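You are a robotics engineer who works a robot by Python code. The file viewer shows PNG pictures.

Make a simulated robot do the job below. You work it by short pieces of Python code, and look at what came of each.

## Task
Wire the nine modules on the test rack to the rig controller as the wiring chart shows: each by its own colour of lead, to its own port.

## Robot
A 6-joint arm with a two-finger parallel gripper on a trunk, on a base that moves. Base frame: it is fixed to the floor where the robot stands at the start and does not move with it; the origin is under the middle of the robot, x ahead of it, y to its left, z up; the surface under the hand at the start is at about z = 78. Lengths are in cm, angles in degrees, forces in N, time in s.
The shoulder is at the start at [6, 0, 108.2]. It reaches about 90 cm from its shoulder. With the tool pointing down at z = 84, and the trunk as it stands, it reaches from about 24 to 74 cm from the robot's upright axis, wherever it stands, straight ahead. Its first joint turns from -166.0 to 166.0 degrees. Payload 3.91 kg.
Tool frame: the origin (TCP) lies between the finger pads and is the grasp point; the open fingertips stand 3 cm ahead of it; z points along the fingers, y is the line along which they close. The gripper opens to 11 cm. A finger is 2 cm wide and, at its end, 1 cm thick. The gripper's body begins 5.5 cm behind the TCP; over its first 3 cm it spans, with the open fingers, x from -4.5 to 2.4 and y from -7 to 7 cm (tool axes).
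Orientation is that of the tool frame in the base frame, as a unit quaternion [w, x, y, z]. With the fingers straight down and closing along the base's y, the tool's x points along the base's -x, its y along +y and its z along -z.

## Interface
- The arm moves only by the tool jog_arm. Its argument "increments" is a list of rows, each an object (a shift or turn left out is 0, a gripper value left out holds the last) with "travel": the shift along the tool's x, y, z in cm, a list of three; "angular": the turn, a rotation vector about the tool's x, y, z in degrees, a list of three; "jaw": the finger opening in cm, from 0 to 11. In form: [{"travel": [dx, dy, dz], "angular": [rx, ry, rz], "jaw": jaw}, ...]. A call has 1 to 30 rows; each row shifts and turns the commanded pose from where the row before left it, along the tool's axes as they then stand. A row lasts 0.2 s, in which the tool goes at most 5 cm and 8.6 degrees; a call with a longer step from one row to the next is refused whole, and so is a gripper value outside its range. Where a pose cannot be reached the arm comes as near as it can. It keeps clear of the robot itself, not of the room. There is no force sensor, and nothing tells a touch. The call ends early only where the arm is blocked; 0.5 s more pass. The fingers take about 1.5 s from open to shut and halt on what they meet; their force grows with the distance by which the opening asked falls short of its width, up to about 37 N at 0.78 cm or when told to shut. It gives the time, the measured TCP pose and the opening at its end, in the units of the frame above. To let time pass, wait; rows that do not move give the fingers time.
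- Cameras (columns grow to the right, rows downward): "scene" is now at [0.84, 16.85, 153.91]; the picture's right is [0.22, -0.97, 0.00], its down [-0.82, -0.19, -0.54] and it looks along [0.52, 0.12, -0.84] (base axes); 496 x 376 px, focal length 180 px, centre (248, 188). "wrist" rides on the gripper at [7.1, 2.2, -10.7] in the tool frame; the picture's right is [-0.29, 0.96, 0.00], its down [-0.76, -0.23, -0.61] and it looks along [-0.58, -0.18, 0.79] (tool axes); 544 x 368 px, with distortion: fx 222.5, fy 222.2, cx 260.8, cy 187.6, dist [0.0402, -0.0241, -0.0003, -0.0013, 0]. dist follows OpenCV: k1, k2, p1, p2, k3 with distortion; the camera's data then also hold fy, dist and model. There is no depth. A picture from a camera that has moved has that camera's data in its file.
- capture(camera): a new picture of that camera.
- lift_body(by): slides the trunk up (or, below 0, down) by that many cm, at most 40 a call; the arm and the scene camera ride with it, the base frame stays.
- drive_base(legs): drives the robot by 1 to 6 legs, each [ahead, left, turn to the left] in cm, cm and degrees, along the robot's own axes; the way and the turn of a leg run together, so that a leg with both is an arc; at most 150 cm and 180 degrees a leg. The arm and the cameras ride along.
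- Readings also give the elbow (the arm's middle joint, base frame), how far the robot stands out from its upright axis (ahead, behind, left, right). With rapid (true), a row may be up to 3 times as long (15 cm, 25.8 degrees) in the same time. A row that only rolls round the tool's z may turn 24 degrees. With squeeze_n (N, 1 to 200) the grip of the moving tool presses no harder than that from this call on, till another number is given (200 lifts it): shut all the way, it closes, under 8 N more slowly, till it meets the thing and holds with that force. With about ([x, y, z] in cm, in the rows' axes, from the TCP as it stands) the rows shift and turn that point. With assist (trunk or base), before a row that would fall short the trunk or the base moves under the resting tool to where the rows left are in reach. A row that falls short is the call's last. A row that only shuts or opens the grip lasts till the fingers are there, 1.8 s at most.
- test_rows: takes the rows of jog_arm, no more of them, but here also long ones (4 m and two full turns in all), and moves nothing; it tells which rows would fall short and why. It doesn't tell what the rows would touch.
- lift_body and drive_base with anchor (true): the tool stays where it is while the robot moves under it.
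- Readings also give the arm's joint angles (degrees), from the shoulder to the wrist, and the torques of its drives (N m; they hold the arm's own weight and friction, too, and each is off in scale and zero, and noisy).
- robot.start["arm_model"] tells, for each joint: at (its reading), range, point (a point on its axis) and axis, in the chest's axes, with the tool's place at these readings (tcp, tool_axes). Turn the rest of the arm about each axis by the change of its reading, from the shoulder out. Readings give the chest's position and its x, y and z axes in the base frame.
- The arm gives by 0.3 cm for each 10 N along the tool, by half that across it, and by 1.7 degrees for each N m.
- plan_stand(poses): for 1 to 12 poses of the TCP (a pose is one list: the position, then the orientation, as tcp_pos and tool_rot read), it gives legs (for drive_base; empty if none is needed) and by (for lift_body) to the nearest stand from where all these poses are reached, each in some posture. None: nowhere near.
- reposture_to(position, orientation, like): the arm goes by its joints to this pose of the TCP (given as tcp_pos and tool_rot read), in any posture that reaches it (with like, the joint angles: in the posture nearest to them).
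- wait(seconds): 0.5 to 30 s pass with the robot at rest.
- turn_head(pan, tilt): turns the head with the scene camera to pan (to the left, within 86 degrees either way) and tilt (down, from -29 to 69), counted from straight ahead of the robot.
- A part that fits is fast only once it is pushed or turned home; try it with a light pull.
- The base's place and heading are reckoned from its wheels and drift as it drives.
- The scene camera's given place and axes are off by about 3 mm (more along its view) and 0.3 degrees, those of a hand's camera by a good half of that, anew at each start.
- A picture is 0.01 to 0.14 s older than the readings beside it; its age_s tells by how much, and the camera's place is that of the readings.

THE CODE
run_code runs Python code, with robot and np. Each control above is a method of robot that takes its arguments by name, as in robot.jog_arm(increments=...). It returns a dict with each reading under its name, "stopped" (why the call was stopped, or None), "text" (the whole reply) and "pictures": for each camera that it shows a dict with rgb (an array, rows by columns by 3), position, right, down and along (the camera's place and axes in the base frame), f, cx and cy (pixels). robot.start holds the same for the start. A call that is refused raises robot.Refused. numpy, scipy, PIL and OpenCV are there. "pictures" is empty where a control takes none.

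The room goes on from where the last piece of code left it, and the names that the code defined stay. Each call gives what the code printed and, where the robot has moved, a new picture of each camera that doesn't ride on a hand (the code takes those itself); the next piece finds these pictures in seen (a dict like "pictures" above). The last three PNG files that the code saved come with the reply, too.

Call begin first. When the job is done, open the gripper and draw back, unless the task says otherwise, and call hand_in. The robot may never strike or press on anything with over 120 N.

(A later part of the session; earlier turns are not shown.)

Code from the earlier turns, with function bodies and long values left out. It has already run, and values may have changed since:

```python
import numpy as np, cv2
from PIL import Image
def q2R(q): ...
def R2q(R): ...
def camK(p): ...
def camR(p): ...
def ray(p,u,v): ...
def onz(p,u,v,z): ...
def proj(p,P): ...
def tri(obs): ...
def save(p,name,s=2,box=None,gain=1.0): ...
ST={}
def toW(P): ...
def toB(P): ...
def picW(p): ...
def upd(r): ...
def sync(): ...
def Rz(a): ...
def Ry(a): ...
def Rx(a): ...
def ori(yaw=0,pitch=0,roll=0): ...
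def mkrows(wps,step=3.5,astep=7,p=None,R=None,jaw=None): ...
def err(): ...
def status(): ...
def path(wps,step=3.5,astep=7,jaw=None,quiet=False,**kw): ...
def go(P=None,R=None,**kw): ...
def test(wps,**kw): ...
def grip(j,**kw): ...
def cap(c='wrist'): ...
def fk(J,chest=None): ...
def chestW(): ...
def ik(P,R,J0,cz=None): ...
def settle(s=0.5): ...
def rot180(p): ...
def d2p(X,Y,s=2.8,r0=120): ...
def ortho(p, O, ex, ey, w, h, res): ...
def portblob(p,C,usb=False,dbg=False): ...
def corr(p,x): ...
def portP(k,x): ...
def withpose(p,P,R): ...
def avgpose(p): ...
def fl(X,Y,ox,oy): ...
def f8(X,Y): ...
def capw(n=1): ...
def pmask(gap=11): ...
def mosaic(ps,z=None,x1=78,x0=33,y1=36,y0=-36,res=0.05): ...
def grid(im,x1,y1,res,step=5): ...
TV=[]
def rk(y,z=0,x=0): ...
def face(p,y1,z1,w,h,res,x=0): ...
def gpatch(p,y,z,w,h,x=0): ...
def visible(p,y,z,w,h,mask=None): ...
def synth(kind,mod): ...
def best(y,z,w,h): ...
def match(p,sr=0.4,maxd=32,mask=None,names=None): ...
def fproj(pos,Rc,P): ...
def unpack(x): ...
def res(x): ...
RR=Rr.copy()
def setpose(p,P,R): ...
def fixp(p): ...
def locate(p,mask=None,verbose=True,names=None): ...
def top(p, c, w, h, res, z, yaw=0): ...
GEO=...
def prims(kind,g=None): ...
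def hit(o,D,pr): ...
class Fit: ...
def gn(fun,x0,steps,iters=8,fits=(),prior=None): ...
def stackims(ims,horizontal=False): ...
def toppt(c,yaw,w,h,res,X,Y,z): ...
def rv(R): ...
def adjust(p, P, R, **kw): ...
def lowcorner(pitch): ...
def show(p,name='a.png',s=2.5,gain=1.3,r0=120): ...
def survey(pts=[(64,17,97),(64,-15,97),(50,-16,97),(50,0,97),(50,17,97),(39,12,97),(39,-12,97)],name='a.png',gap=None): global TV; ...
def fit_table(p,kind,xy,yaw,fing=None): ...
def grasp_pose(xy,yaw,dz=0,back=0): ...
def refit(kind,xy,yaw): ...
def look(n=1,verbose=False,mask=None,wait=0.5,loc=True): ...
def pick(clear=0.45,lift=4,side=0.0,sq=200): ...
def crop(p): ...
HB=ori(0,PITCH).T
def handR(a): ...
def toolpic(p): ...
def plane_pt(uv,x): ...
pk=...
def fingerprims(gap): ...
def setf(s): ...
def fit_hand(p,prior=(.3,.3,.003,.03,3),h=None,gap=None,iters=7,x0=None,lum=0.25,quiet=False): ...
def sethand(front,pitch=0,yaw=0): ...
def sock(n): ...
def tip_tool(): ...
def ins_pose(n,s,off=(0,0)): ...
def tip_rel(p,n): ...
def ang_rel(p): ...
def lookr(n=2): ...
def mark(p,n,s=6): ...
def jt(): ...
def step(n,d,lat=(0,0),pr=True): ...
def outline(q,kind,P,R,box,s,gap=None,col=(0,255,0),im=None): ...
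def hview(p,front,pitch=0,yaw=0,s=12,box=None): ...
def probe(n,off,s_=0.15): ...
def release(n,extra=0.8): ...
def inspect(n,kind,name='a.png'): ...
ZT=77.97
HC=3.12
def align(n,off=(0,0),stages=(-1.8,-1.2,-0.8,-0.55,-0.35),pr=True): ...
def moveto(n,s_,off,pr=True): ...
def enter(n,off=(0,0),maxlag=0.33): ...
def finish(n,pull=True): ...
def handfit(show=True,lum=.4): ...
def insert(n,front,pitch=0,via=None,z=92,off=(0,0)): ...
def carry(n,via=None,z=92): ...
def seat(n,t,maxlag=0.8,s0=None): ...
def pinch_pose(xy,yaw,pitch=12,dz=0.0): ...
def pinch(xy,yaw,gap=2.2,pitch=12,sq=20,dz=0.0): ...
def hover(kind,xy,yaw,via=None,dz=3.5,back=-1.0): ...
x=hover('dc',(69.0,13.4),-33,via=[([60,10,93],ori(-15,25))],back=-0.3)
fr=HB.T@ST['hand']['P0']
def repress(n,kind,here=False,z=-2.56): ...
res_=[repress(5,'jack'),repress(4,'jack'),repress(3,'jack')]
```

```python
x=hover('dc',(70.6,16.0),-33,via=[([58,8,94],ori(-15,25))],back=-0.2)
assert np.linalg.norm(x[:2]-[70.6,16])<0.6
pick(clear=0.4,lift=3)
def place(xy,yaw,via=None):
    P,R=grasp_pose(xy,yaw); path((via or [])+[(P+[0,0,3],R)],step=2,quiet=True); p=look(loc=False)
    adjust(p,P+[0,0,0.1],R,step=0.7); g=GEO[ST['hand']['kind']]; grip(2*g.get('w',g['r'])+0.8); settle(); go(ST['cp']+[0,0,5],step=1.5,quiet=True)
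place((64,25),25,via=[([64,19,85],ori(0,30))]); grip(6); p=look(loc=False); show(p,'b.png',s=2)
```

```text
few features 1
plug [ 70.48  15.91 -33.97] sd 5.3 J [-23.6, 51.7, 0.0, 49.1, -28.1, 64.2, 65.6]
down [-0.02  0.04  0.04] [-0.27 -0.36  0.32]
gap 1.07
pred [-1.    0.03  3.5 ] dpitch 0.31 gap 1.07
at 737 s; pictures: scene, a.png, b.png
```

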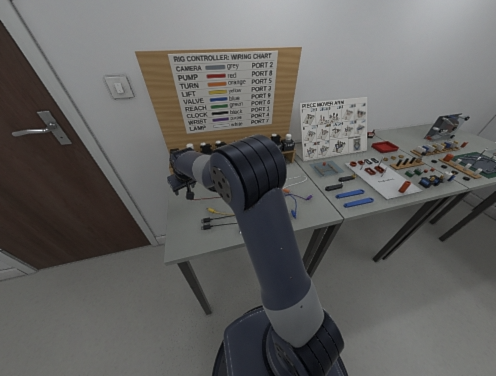

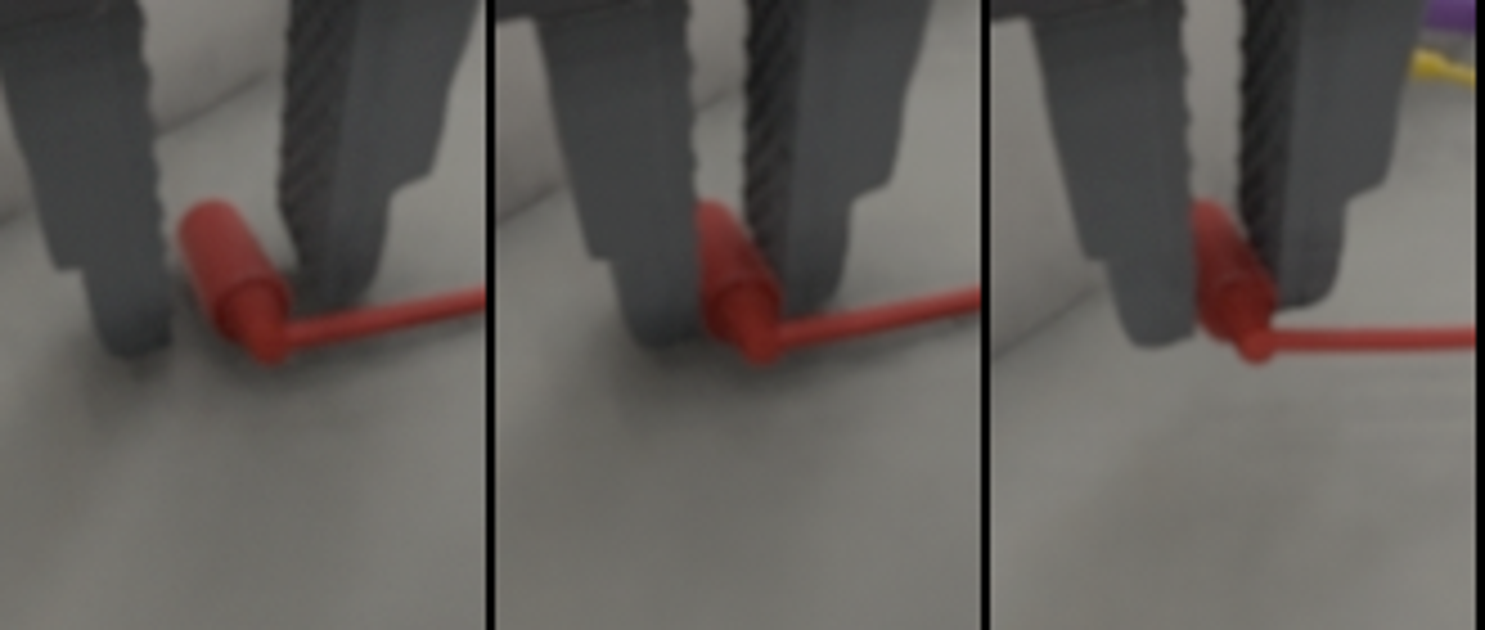

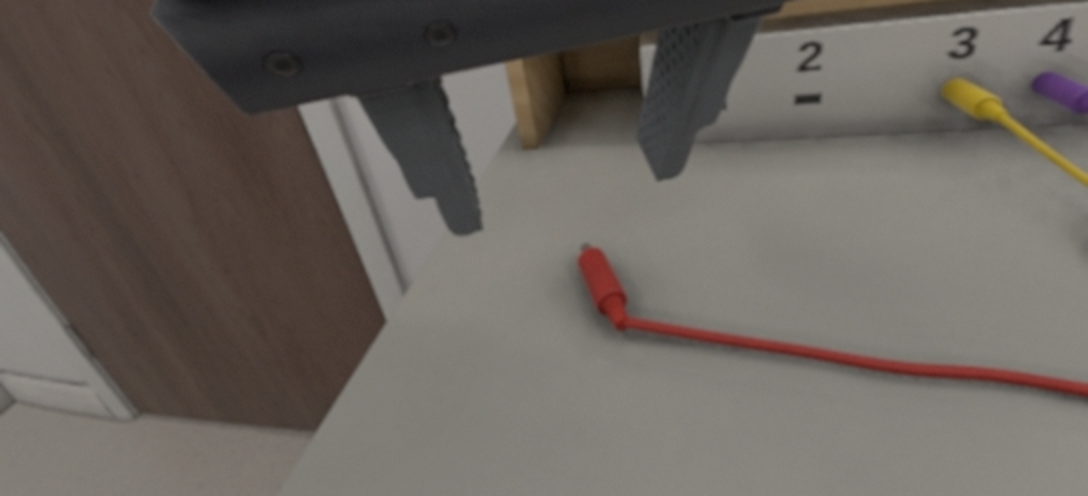

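```python
for xy,yw in (((39.9,5.75),173),((39.2,2.6),177)):
    for y_ in (yw,yw-360):
        P,R=grasp_pose(xy,y_); print(y_,ik(P,R,[0,40,0,60,0,100,-y_]),ik(P+[0,0,7],R,[0,40,0,60,0,100,-y_]))
def repose(p): return setpose(p,p['tcp'],p['R'])
out=[]
for views,P,yaw in [([repose(pk),TV[4],TV[5]],np.array([45.0,18.9,ZT+.42]),88)]:
    fs=[Fit(p,'usb',P,Rz(yaw),margin=5) for p in views]; keys=['L','w','r','tl']
    def fun(x,show=False):
        g=dict(GEO['usb']); g.update(zip(keys,x[3:7]))
        rr=[f.resid(np.r_[x[:2],ZT+0.05+x[5]]+x[7+2*i]*f.p['right']+x[8+2*i]*f.p['down'],Rz(x[2]),g,show) for i,f in enumerate(fs)]
        return rr if show else np.concatenate(rr)
    for f in fs: f.sig=1.15
    x0=np.r_[P[:2],yaw,[GEO['usb'][k] for k in keys],np.zeros(6)]
    x=gn(fun,x0,[.02]*2+[.5]+[.02]*4+[.02]*6,fits=fs,prior=[1,1,20]+[1]*4+[.03]*6); print(x.round(3),[f.r.std() for f in fs])
    out.append(stackims(fun(x,True)))
save(stackims(out,True),'a.png',4,gain=1.3)
```

```text
173 (array([  -5.5,   35.9,    0. ,   82.9,    6.1,   90.6, -169.3]), 0.0) (array([  -5.5,   30.7,    0. ,   77.7,    6.3,  101. , -168.1]), 0.0)
-187 (array([ -5.5,  35.9,   0. ,  82.9,   6.1,  90.6, 190.7]), 0.0) (array([ -5.5,  30.7,   0. ,  77.7,   6.3, 101. , 191.9]), 0.0)
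177 (array([  -2.8,   34.9,    0. ,   84.5,    2.8,   90.4, -175.2]), 0.0) (array([  -2.8,   29.5,    0. ,   79.4,    2.9,  100.9, -174.6]), 0.0)
-183 (array([ -2.8,  34.9,   0. ,  84.5,   2.8,  90.4, 184.8]), 0.0) (array([ -2.8,  29.5,   0. ,  79.4,   2.9, 100.9, 185.4]), 0.0)
Traceback (most recent call last):
  File "code63", line 7, in <module>
    for views,P,yaw in [([repose(pk),TV[4],TV[5]],np.array([45.0,18.9,ZT+.42]),88)]:
                          ~~~~~~^^^^
  File "code63", line 5, in repose
    def repose(p): return setpose(p,p['tcp'],p['R'])
                                    ~^^^^^^^
TypeError: list indices must be integers or slices, not str
at 737 s; pictures: none, as the robot has not moved
```

```python
go([55,15,94],ori(20,15),quiet=True)
UV=[]
for P,o in (([41,6.5,85],(0,5)),([42,6,85],(85,10)),([42.5,5.5,85],(165,20))):
    go([P[0],P[1],90],ori(*o),quiet=True,jaw=9); go(P,quiet=True); UV.append(look(4,loc=False))
P=np.array([39.9,5.75,ZT+.42]); yaw=174
fs=[Fit(p,'usb',P,Rz(yaw),margin=5,sig=1.15) for p in UV]; keys=['L','w','r','tl']
def fun(x,show=False):
    g=dict(GEO['usb']); g.update(zip(keys,x[3:7]))
    rr=[f.resid(np.r_[x[:2],ZT+0.05+x[5]]+x[7+2*i]*f.p['right']+x[8+2*i]*f.p['down'],Rz(x[2]),g,show) for i,f in enumerate(fs)]
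    return rr if show else np.concatenate(rr)
x0=np.r_[P[:2],yaw,[GEO['usb'][k] for k in keys],np.zeros(6)]
x=gn(fun,x0,[.02]*2+[.5]+[.02]*4+[.02]*6,fits=fs,prior=[1,1,20]+[1]*4+[.03]*6); print(x.round(3),[f.r.std() for f in fs]); status()
save(stackims(fun(x,True)),'a.png',4,gain=1.3); xu=x
```

```text
[ 39.832   5.744 173.255   2.559   0.83    0.407   0.799   0.013  -0.038   0.174  -0.032   0.058   0.118] [np.float64(11.448211119869985), np.float64(4.061293417644695), np.float64(3.5139824158821034)]
t 750.0 p [42.78  5.73 84.93] err [ 0.28  0.23 -0.07] [-0.4 -0.1 -0.3] gap 8.96 J [-5.8, 27.2, 0.0, 86.1, 6.7, 85.3, -160.6] stop None
at 750 s; pictures: scene, a.png
```

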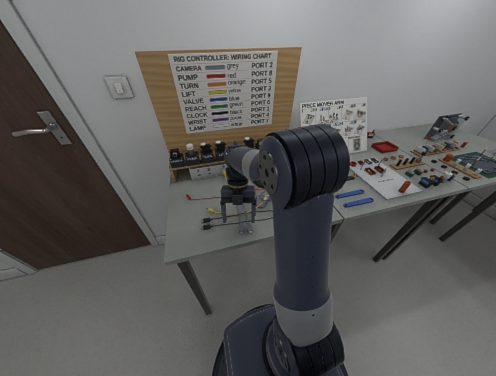

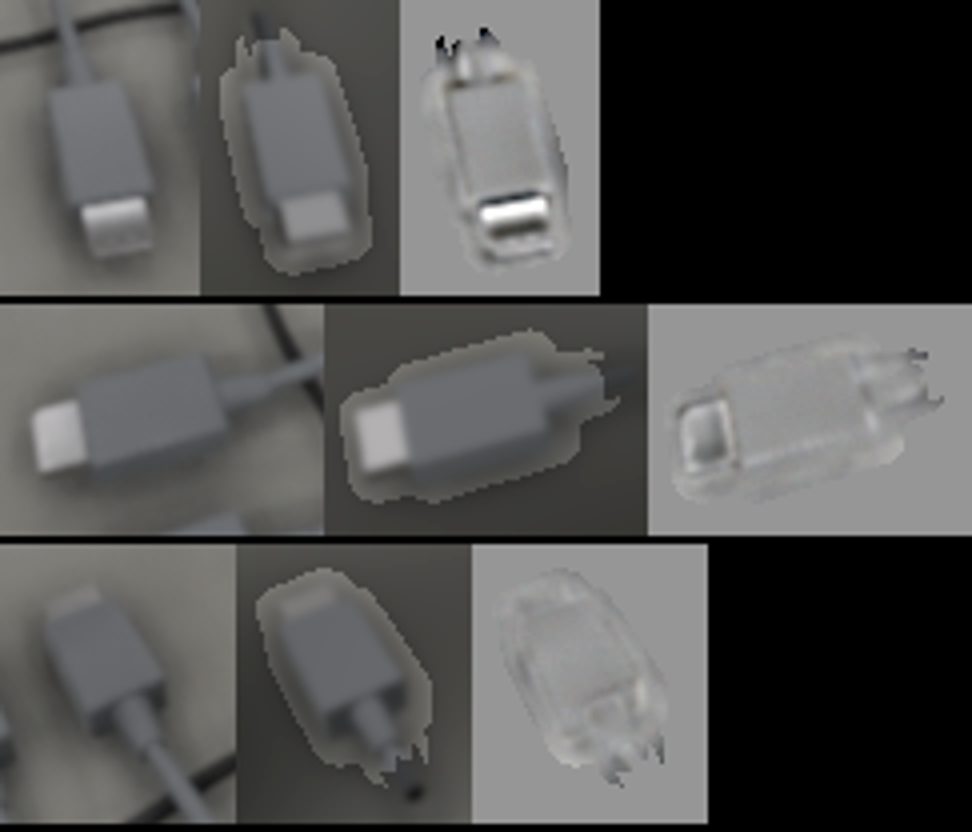

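```python
GEO['usb'].update(L=2.55,w=0.8,r=0.4,tl=0.85)
P,R=grasp_pose((39.83,5.74),172,3.5,-1); go(P,R,jaw=6)
x=refit('usb',(39.83,5.74),173.2); save(np.array(Image.open('a.png')),'c.png',1)
assert np.linalg.norm(x[:2]-[39.83,5.74])<0.4 and abs(x[2]-173)<2
pick(clear=0.3,side=-0.03,lift=4); o=handfit(lum=1); status()
```

```text
t 750.8 p [41.9   5.75 84.35] err [ 0.41  0.24 -0.24] [ 0.  -0.1 -0.2] gap 5.94 J [-5.8, 32.3, 0.0, 82.1, 6.8, 94.6, -167.5] stop None
few features 0
plug [ 39.83   5.86 172.15] sd 3.0 J [-5.9, 32.1, 0.0, 82.3, 6.7, 94.6, -167.3]
down [ 0.08  0.12 -0.07] [-0.04 -0.1  -0.34]
gap 1.57
pred [-0.91  0.03  3.67] dpitch 0.1 gap 1.57
z over contact [-0.07, -0.0] pred front [ 2.628  0.03  -2.725] [0.  0.1 0. ]
hand dx [0.054 0.064 0.    0.002 1.421] front [ 2.682  0.094 -2.725] tip [ 3.532  0.115 -2.726] sd 4.78
hand dx [ 0.14   0.012 -0.    -0.45   0.667] front [ 2.769  0.042 -2.725] tip [ 3.619  0.052 -2.72 ] sd 4.16
t 760.1 p [42.49  5.59 84.9 ] err [ 0.38  0.42 -0.2 ] [-0.3 -0.2 -0.2] gap 1.57 J [-5.5, 32.8, 0.0, 80.4, 6.7, 96.0, -167.6] stop None
at 760 s; pictures: scene, c.png, a.png, b.png
```

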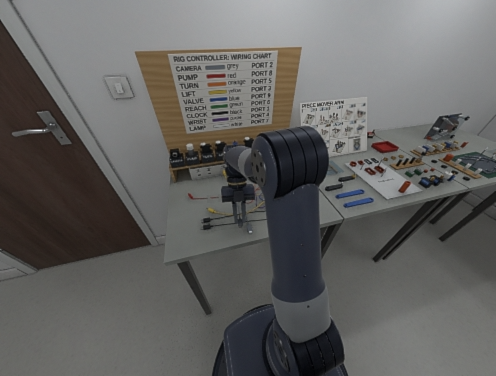

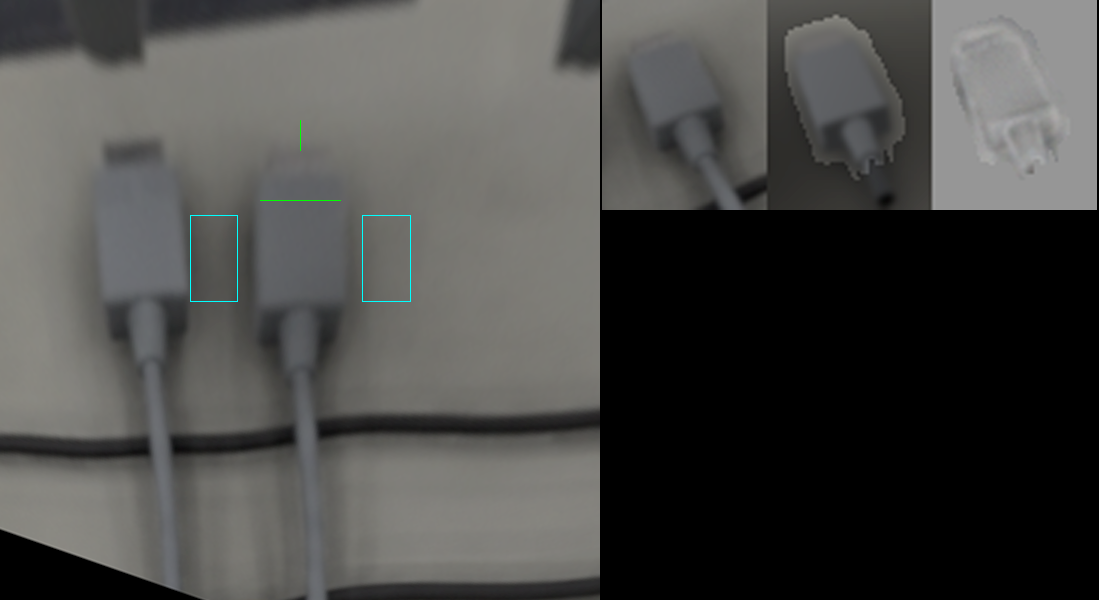

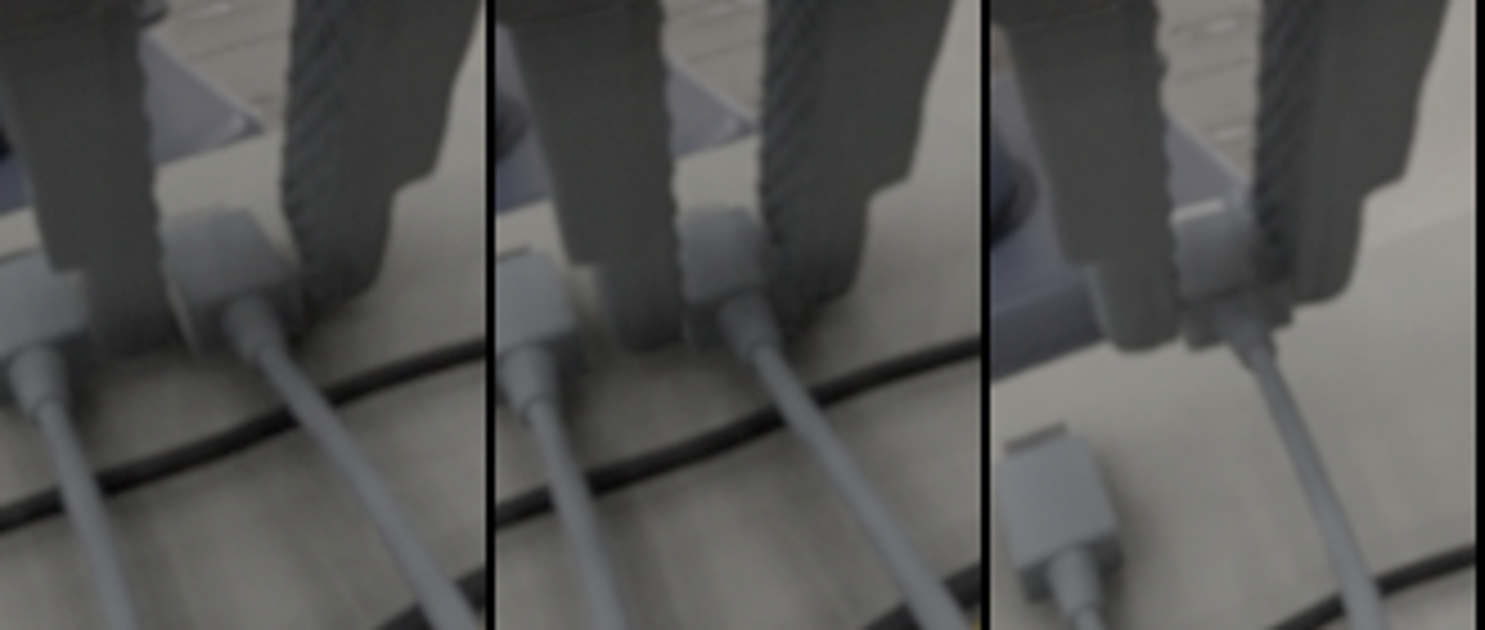

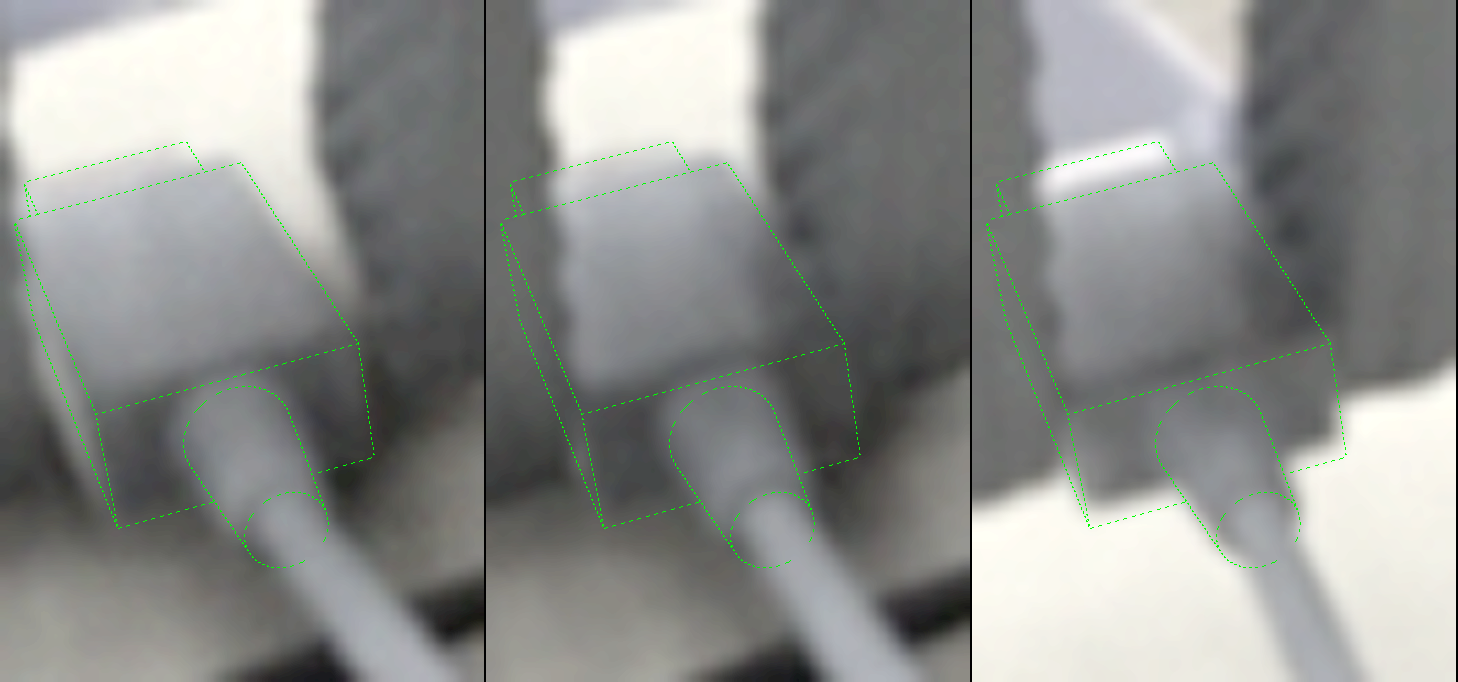

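```python
ok,t=insert(2,[2.7,0.015,-2.76],0.1,via=[([44,11,90],ori(130,30)),([50,15,92],ori(80,30)),([58,15,91],ori(30,30))],z=88)
```

```text
tip [-0.365  0.05   0.03 ] ang [ 0.46  0.18 -0.17] nf 7 [0.005 0.007 0.004] scatter [0.019 0.025 0.035]
0.05 tip [ 0.037  0.055 -0.056] lag [ 0.01 -0.06  0.06] ang [ 0.45  0.46 -0.2 ] dJ [-0.14 -0.72] nf 6 gap 1.57
0.21 tip [ 0.11   0.052 -0.053] lag [ 0.1  -0.05  0.05] ang [ 0.41  0.56 -0.21] dJ [-0.11 -1.09] nf 6 gap 1.57
0.37 tip [ 0.177  0.037 -0.053] lag [ 0.19 -0.04  0.05] ang [ 0.4   0.65 -0.21] dJ [-0.16 -1.42] nf 6 gap 1.57
0.53 tip [ 0.24   0.015 -0.055] lag [ 0.29 -0.02  0.06] ang [ 0.39  0.73 -0.22] dJ [-0.19 -1.65] nf 5 gap 1.57
0.69 tip [ 0.354  0.016 -0.057] lag [ 0.34 -0.02  0.06] ang [ 0.33  0.87 -0.32] dJ [-0.13 -2.19] nf 5 gap 1.57
entered False
at 779 s; pictures: scene, b.png, a.png
```

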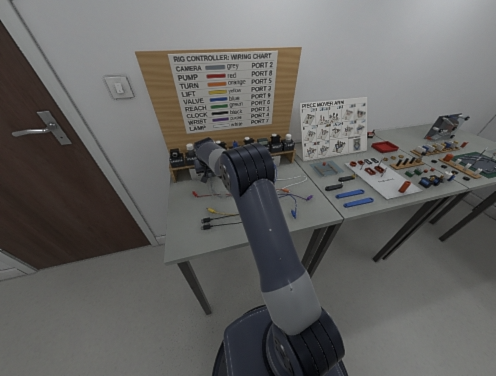

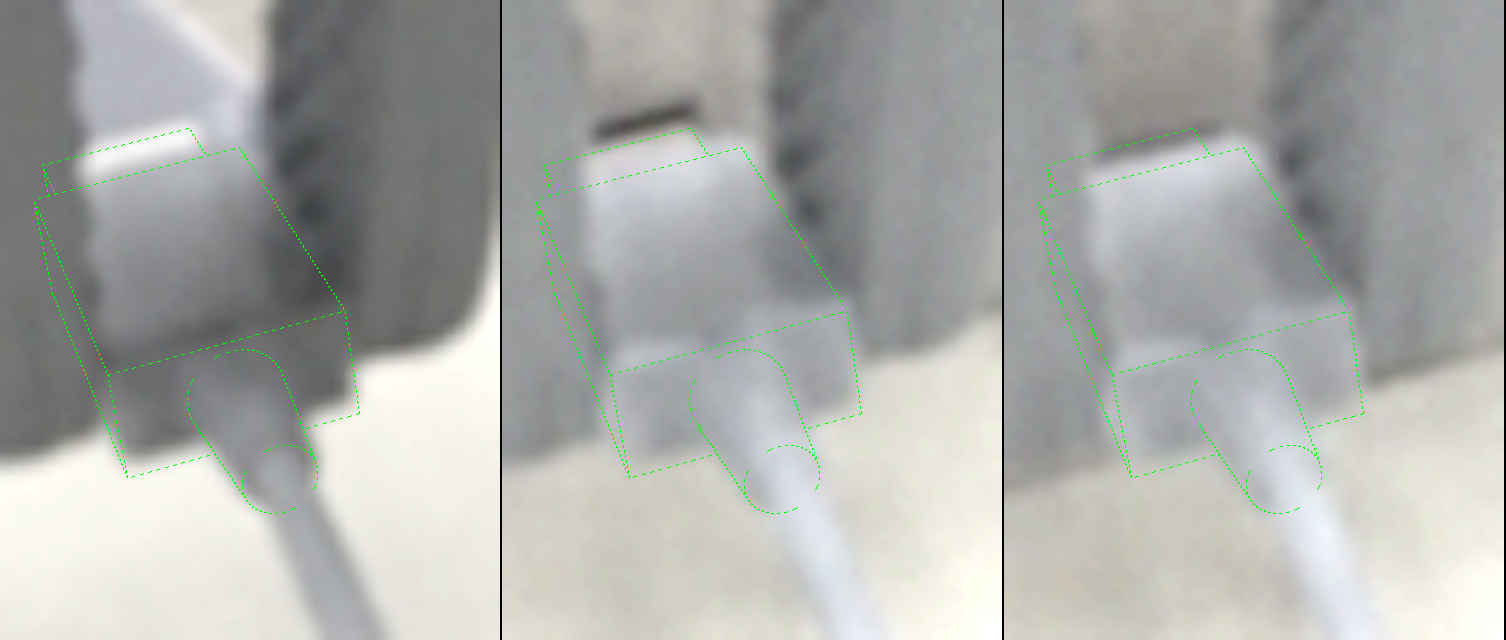

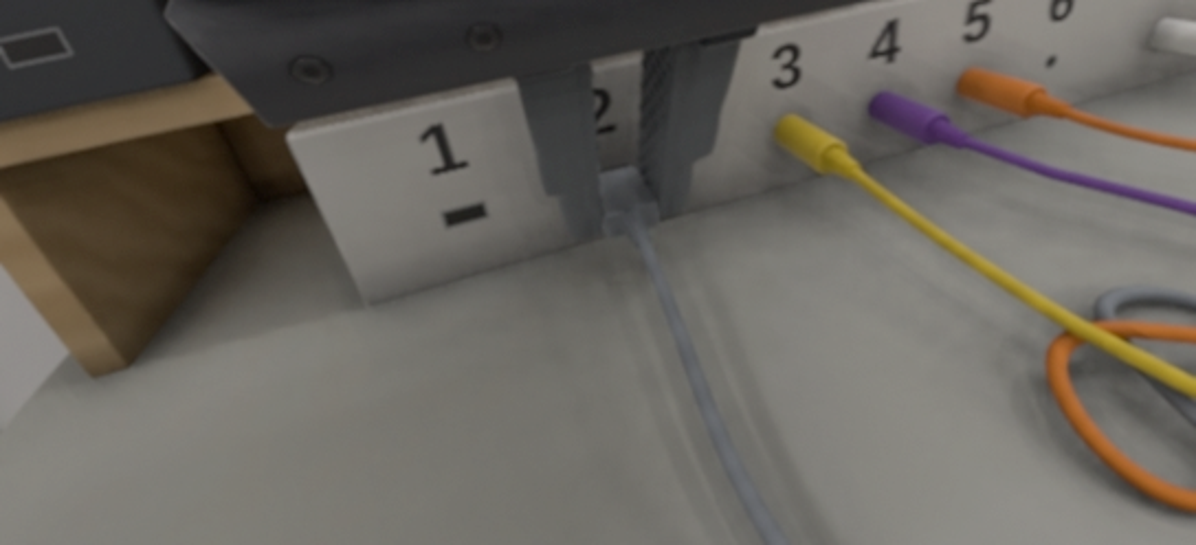

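```python
t=seat(2,t,s0=0.62)
save(stackims([hview(q,[2.7,0.015,-2.76],0.1,s=10,box=(230,122,280,186)) for q in (ST['pa'],ST['last'])],True),'b.png',1)
```

```text
0.82 tip [ 0.542  0.013 -0.045] lag [ 0.28  0.   -0.01] ang [ 0.41  0.73 -0.2 ] dJ [-0.18 -1.92] nf 5 gap 1.57
1.02 tip [ 0.764  0.018 -0.051] lag [ 0.26 -0.   -0.  ] ang [ 0.39  0.68 -0.24] dJ [-0.15 -1.85] nf 5 gap 1.57
1.22 tip [ 0.826  0.02  -0.061] lag [ 0.39 -0.    0.01] ang [ 0.34  0.75 -0.31] dJ [-0.15 -2.22] nf 5 gap 1.57
1.42 tip [ 0.819  0.019 -0.059] lag [ 0.6 -0.   0. ] ang [ 0.35  1.12 -0.22] dJ [-0.44 -3.43] nf 5 gap 1.57
depth 0.82 of 0.85
at 783 s; pictures: scene, b.png
```

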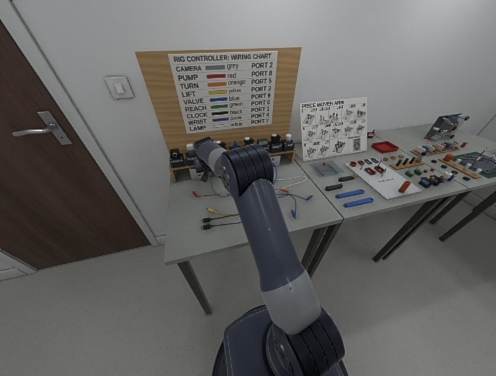

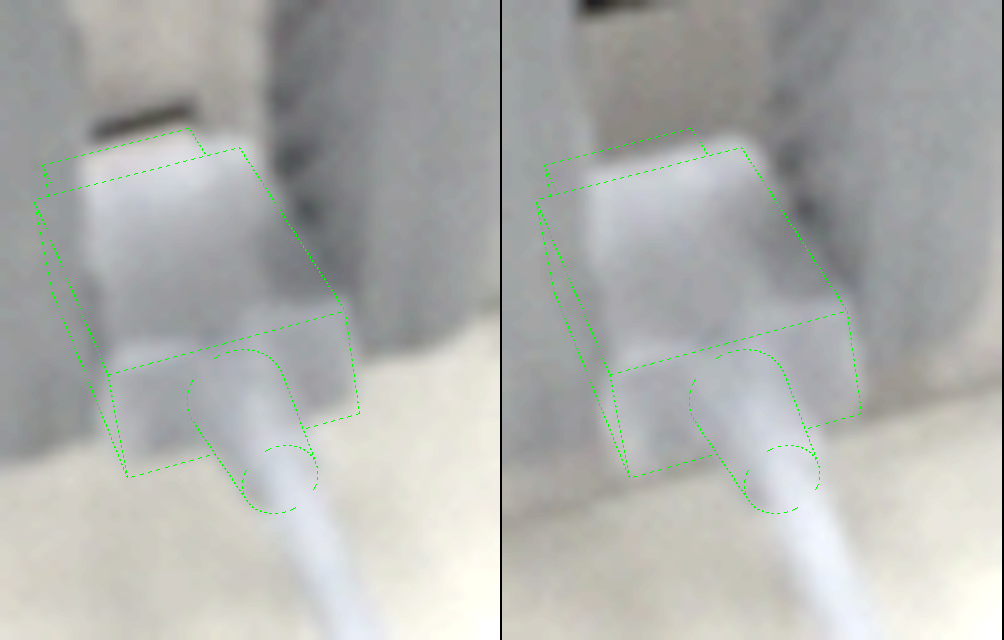

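```python
finish(2); p=inspect(2,'usb','b.png')
survey([(64,14,97),(52,17,97),(52,0,97),(50,-14,97),(39,-8,97),(39,14,97)])
```

```text
0.7 tip [ 0.802  0.018 -0.04 ] lag [-0.1   0.   -0.02] ang [ 0.5   0.06 -0.14] dJ [0.12 0.23] nf 5 gap 1.57
1.17 tip [ 0.81   0.019 -0.053] lag [ 0.36 -0.   -0.  ] ang [ 0.42  0.58 -0.19] dJ [-0.11 -1.36] nf 5 gap 1.57
0.84 tip [ 0.828  0.024 -0.055] lag [ 0.01 -0.   -0.  ] ang [ 0.45  0.03 -0.21] dJ [0.23 0.47] nf 5 gap 1.57
at 805 s; pictures: scene, b.png, a.png
```

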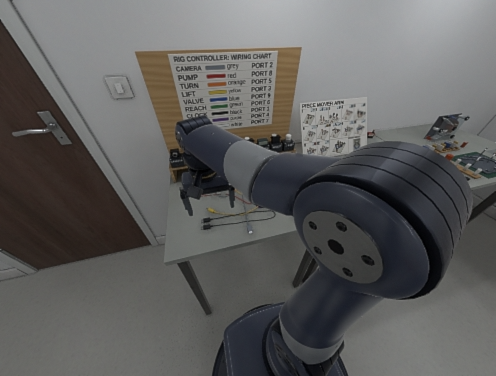

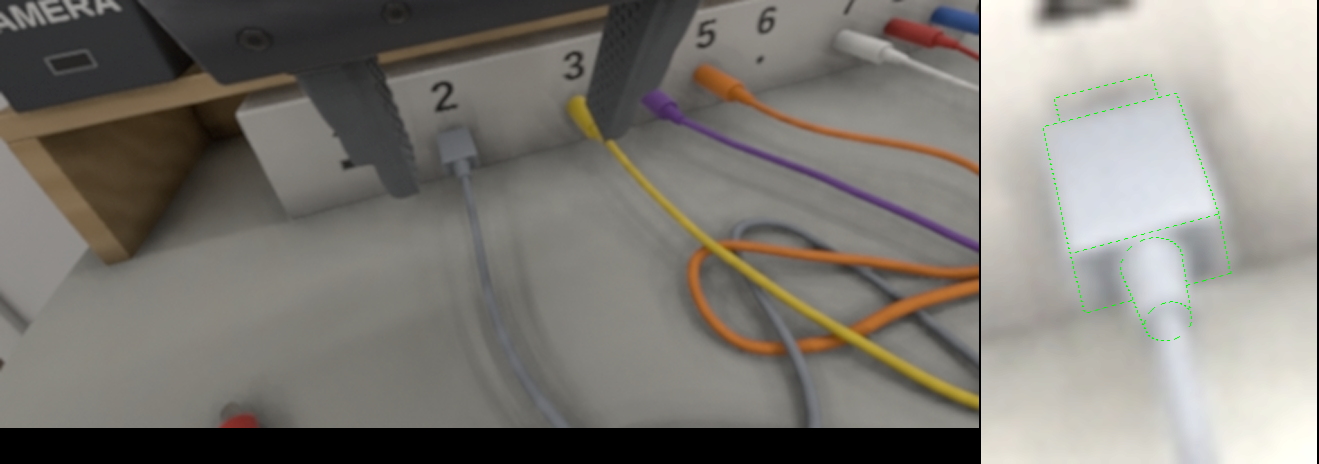

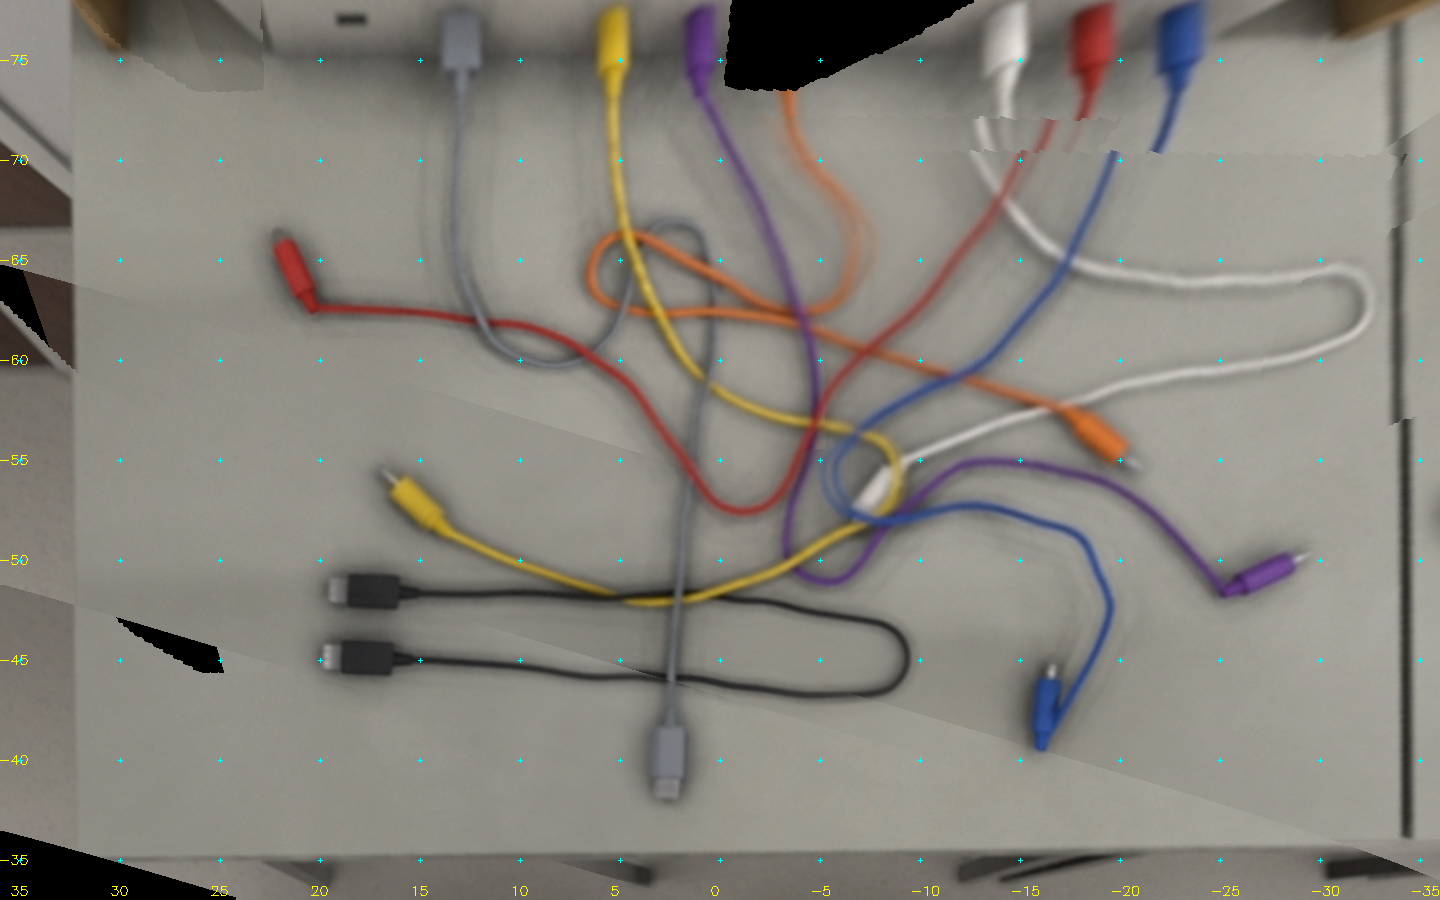

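```python
x=hover('usb',(48.4,18.65),88,via=[([45,14,94],ori(45,15))]); save(np.array(Image.open('a.png')),'c.png',1)
assert np.linalg.norm(x[:2]-[48.4,18.65])<0.5 and abs(x[2]-88)<4
pick(clear=0.35,lift=4); o=handfit(lum=1); status()
```

```text
few features 0
plug [48.42 18.84 87.58] sd 2.9 J [-10.0, 27.6, 0.0, 89.4, 33.6, 60.6, -94.2]
down [0.01 0.11 0.02] [ 0.24 -0.15  0.13]
gap 1.55
pred [-0.99  0.03  3.71] dpitch -0.05 gap 1.55
z over contact [0.02, 0.01] pred front [ 2.717  0.03  -2.718] [ 0.   -0.05  0.  ]
hand dx [-0.152  0.007  0.    -0.007  1.397] front [ 2.565  0.037 -2.717] tip [ 3.415  0.058 -2.716] sd 4.03
hand dx [-0.077  0.008 -0.    -1.739  1.103] front [ 2.64   0.038 -2.718] tip [ 3.489  0.054 -2.691] sd 4.58
t 818.9 p [48.23 16.09 84.68] err [ 0.33  0.13 -0.49] [-0.6 -0.1 -0.3] gap 1.55 J [-8.7, 26.6, 0.0, 90.0, 33.5, 61.8, -94.6] stop None
at 819 s; pictures: scene, c.png, a.png, b.png
```

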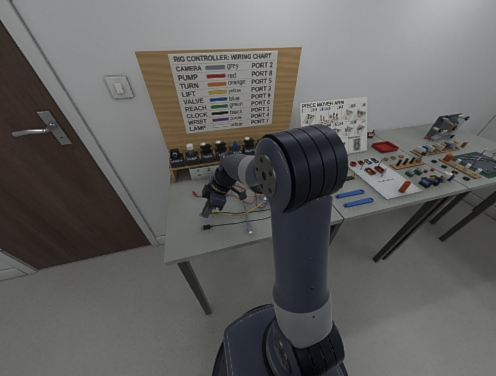

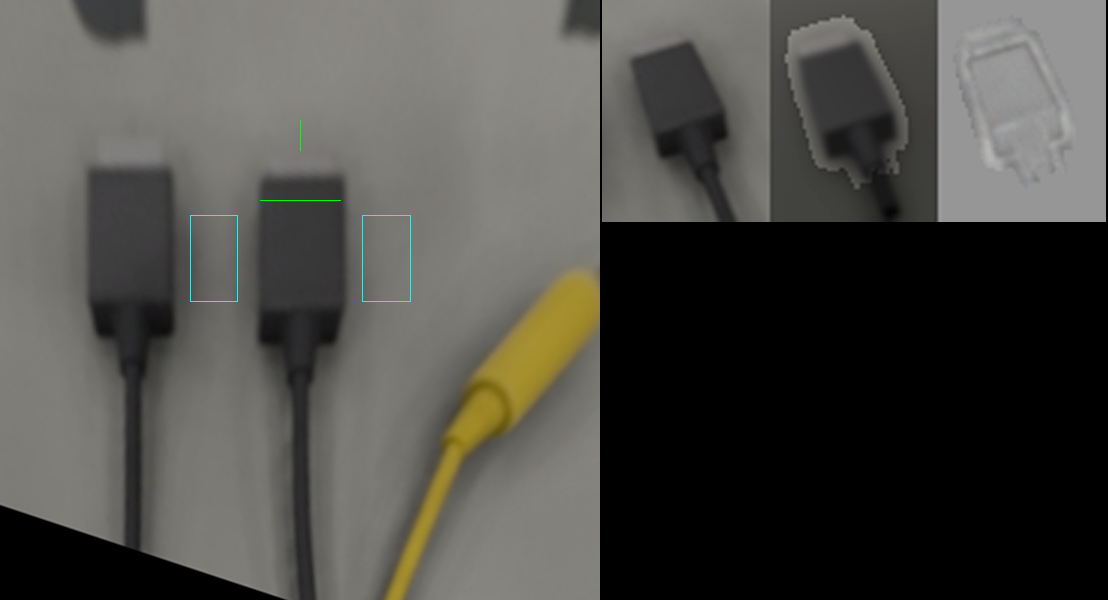

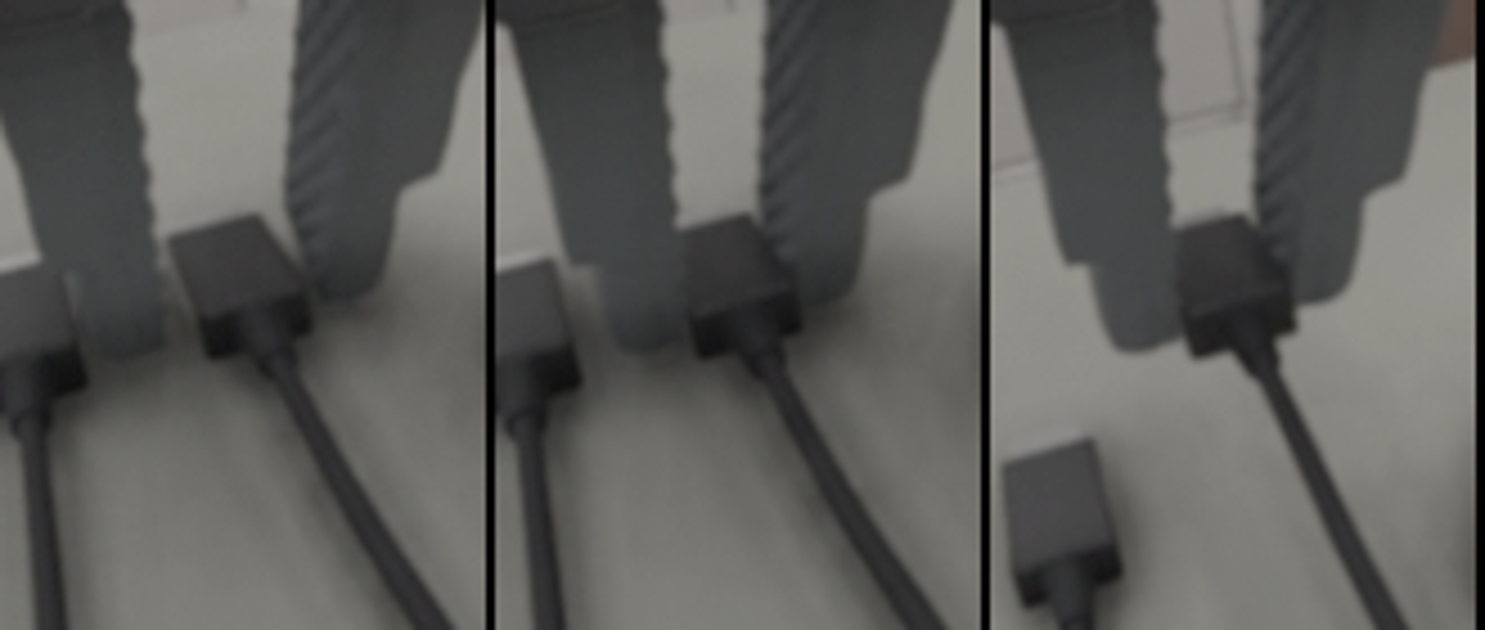

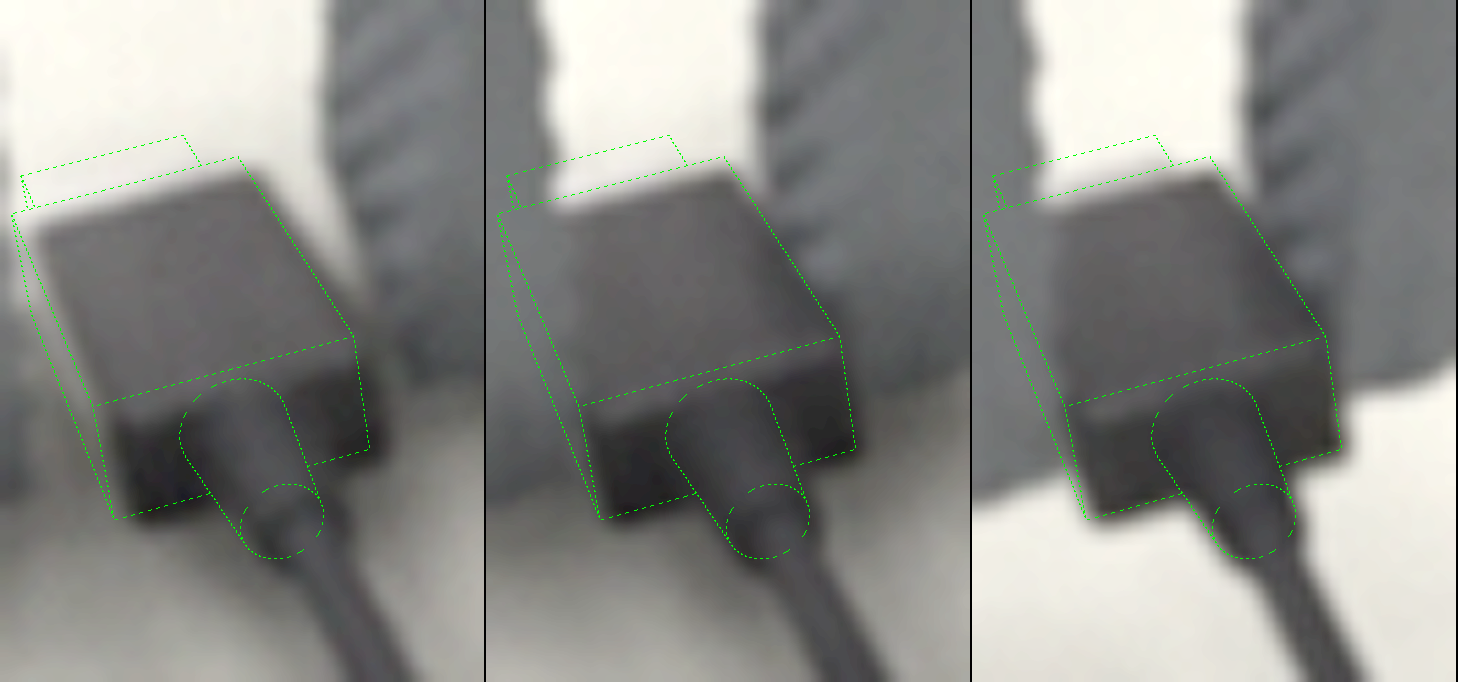

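```python
def enter(n,off=(0,0),maxlag=0.4):
    last=-1
    for s_ in np.arange(0.05,1.0,0.16):
        p,t,lag,j=moveto(n,s_,off)
        if t[0]>0.3 and t[0]-last>0.045: return True,t
        if lag[0]>maxlag: break
        last=t[0]
    return False,t
ok,t=insert(1,[2.6,0.0,-2.735],0.0,via=[([50,14,95],ori(70,30)),([58,14,95],ori(35,30))],z=90)
```

```text
few features 0
tip [-0.36   0.052 -0.013] ang [-0.18 -0.08 -0.09] nf 3 [0.026 0.035 0.016] scatter [0.02  0.041 0.008]
0.05 tip [ 0.073  0.045 -0.041] lag [-0.02 -0.04  0.04] ang [-0.21  0.04 -0.2 ] dJ [-0.06 -0.33] nf 5 gap 1.55
0.21 tip [ 0.168  0.046 -0.014] lag [ 0.04 -0.05  0.01] ang [-0.13  0.15 -0.13] dJ [-0.27 -0.68] nf 5 gap 1.55
0.37 tip [ 0.277  0.009 -0.018] lag [ 0.09 -0.01  0.02] ang [-0.13  0.27 -0.12] dJ [-0.48 -1.11] nf 5 gap 1.54
0.53 tip [ 0.359  0.005 -0.013] lag [ 0.17 -0.    0.01] ang [-0.13  0.35 -0.03] dJ [-0.5  -1.29] nf 5 gap 1.54
entered True
0.71 tip [ 0.435  0.016 -0.032] lag [ 0.27 -0.01  0.02] ang [-0.24  0.58 -0.08] dJ [-0.53 -1.86] nf 5 gap 1.54
0.91 tip [ 0.673  0.009 -0.033] lag [0.24 0.   0.01] ang [-0.02  0.63 -0.06] dJ [-0.54 -1.84] nf 4 gap 1.54
1.11 tip [ 0.864 -0.02  -0.03 ] lag [0.24 0.03 0.  ] ang [ 0.03  0.63 -0.06] dJ [-0.67 -1.81] nf 5 gap 1.54
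1.31 tip [ 0.926 -0.023 -0.018] lag [ 0.38  0.02 -0.01] ang [-0.    0.88 -0.18] dJ [-0.72 -2.78] nf 6 gap 1.54
1.51 tip [ 0.925 -0.016 -0.033] lag [0.58 0.   0.01] ang [-0.04  1.31 -0.13] dJ [-1.15 -3.99] nf 6 gap 1.54
depth 0.93 of 0.85
at 839 s; pictures: scene, b.png, a.png
```

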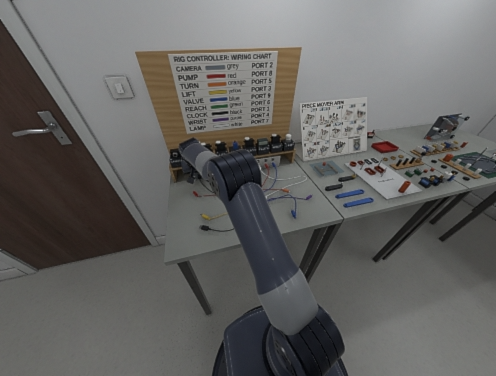

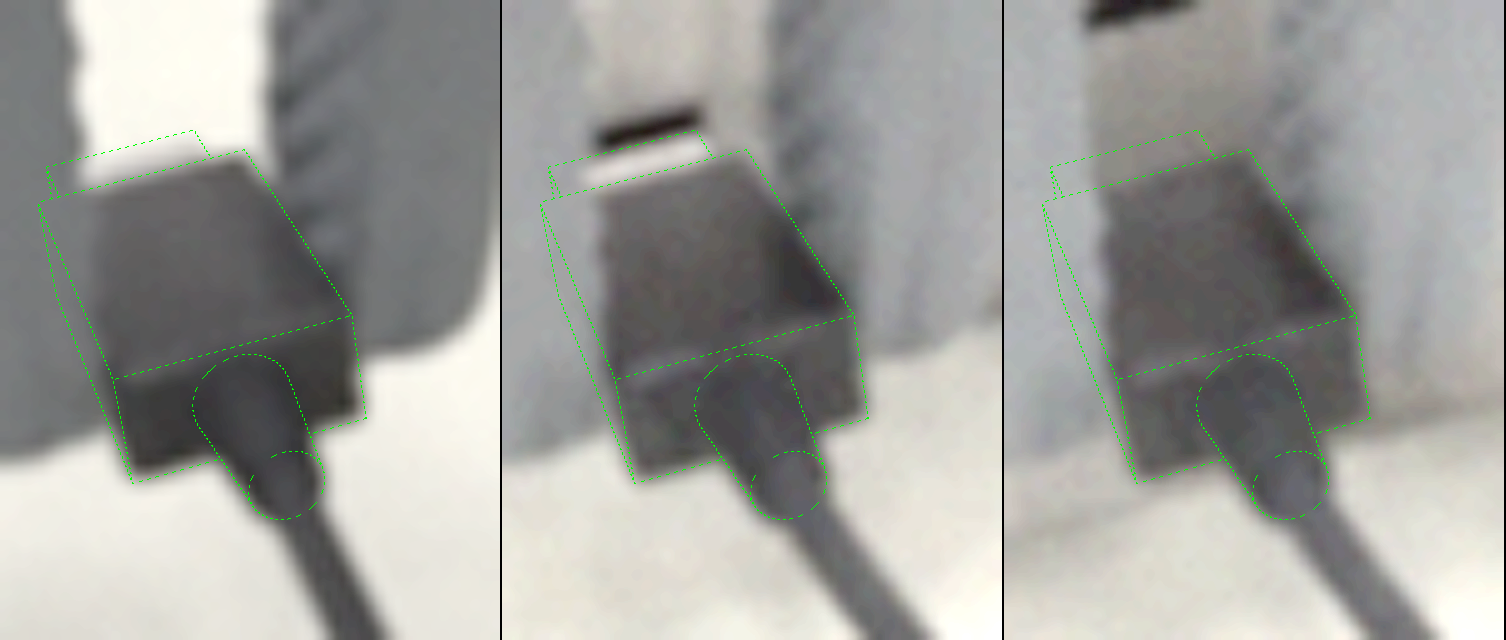

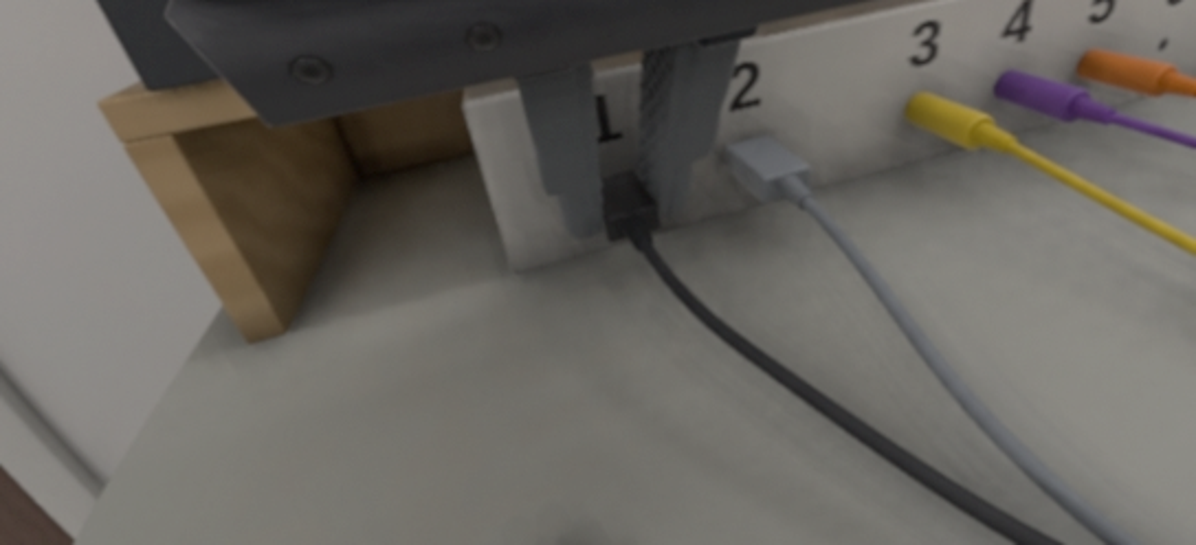

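```python
finish(1); p=inspect(1,'usb','b.png')
survey([(64,14,97),(64,-10,97),(51,-14,97),(52,0,97),(52,17,97),(39,14,97),(39,-8,97)])
```

```text
0.81 tip [ 0.968 -0.039 -0.035] lag [-0.16  0.02  0.01] ang [ 0.05  0.06 -0.15] dJ [-0.12 -0.34] nf 6 gap 1.54
1.28 tip [ 0.924 -0.01  -0.005] lag [ 0.35 -0.   -0.02] ang [ 0.07  0.78 -0.12] dJ [-0.53 -2.12] nf 6 gap 1.54
0.95 tip [ 0.94  -0.021 -0.039] lag [0.01 0.01 0.01] ang [ 0.04  0.05 -0.12] dJ [-0.06 -0.2 ] nf 5 gap 1.54
at 863 s; pictures: scene, b.png, a.png
```

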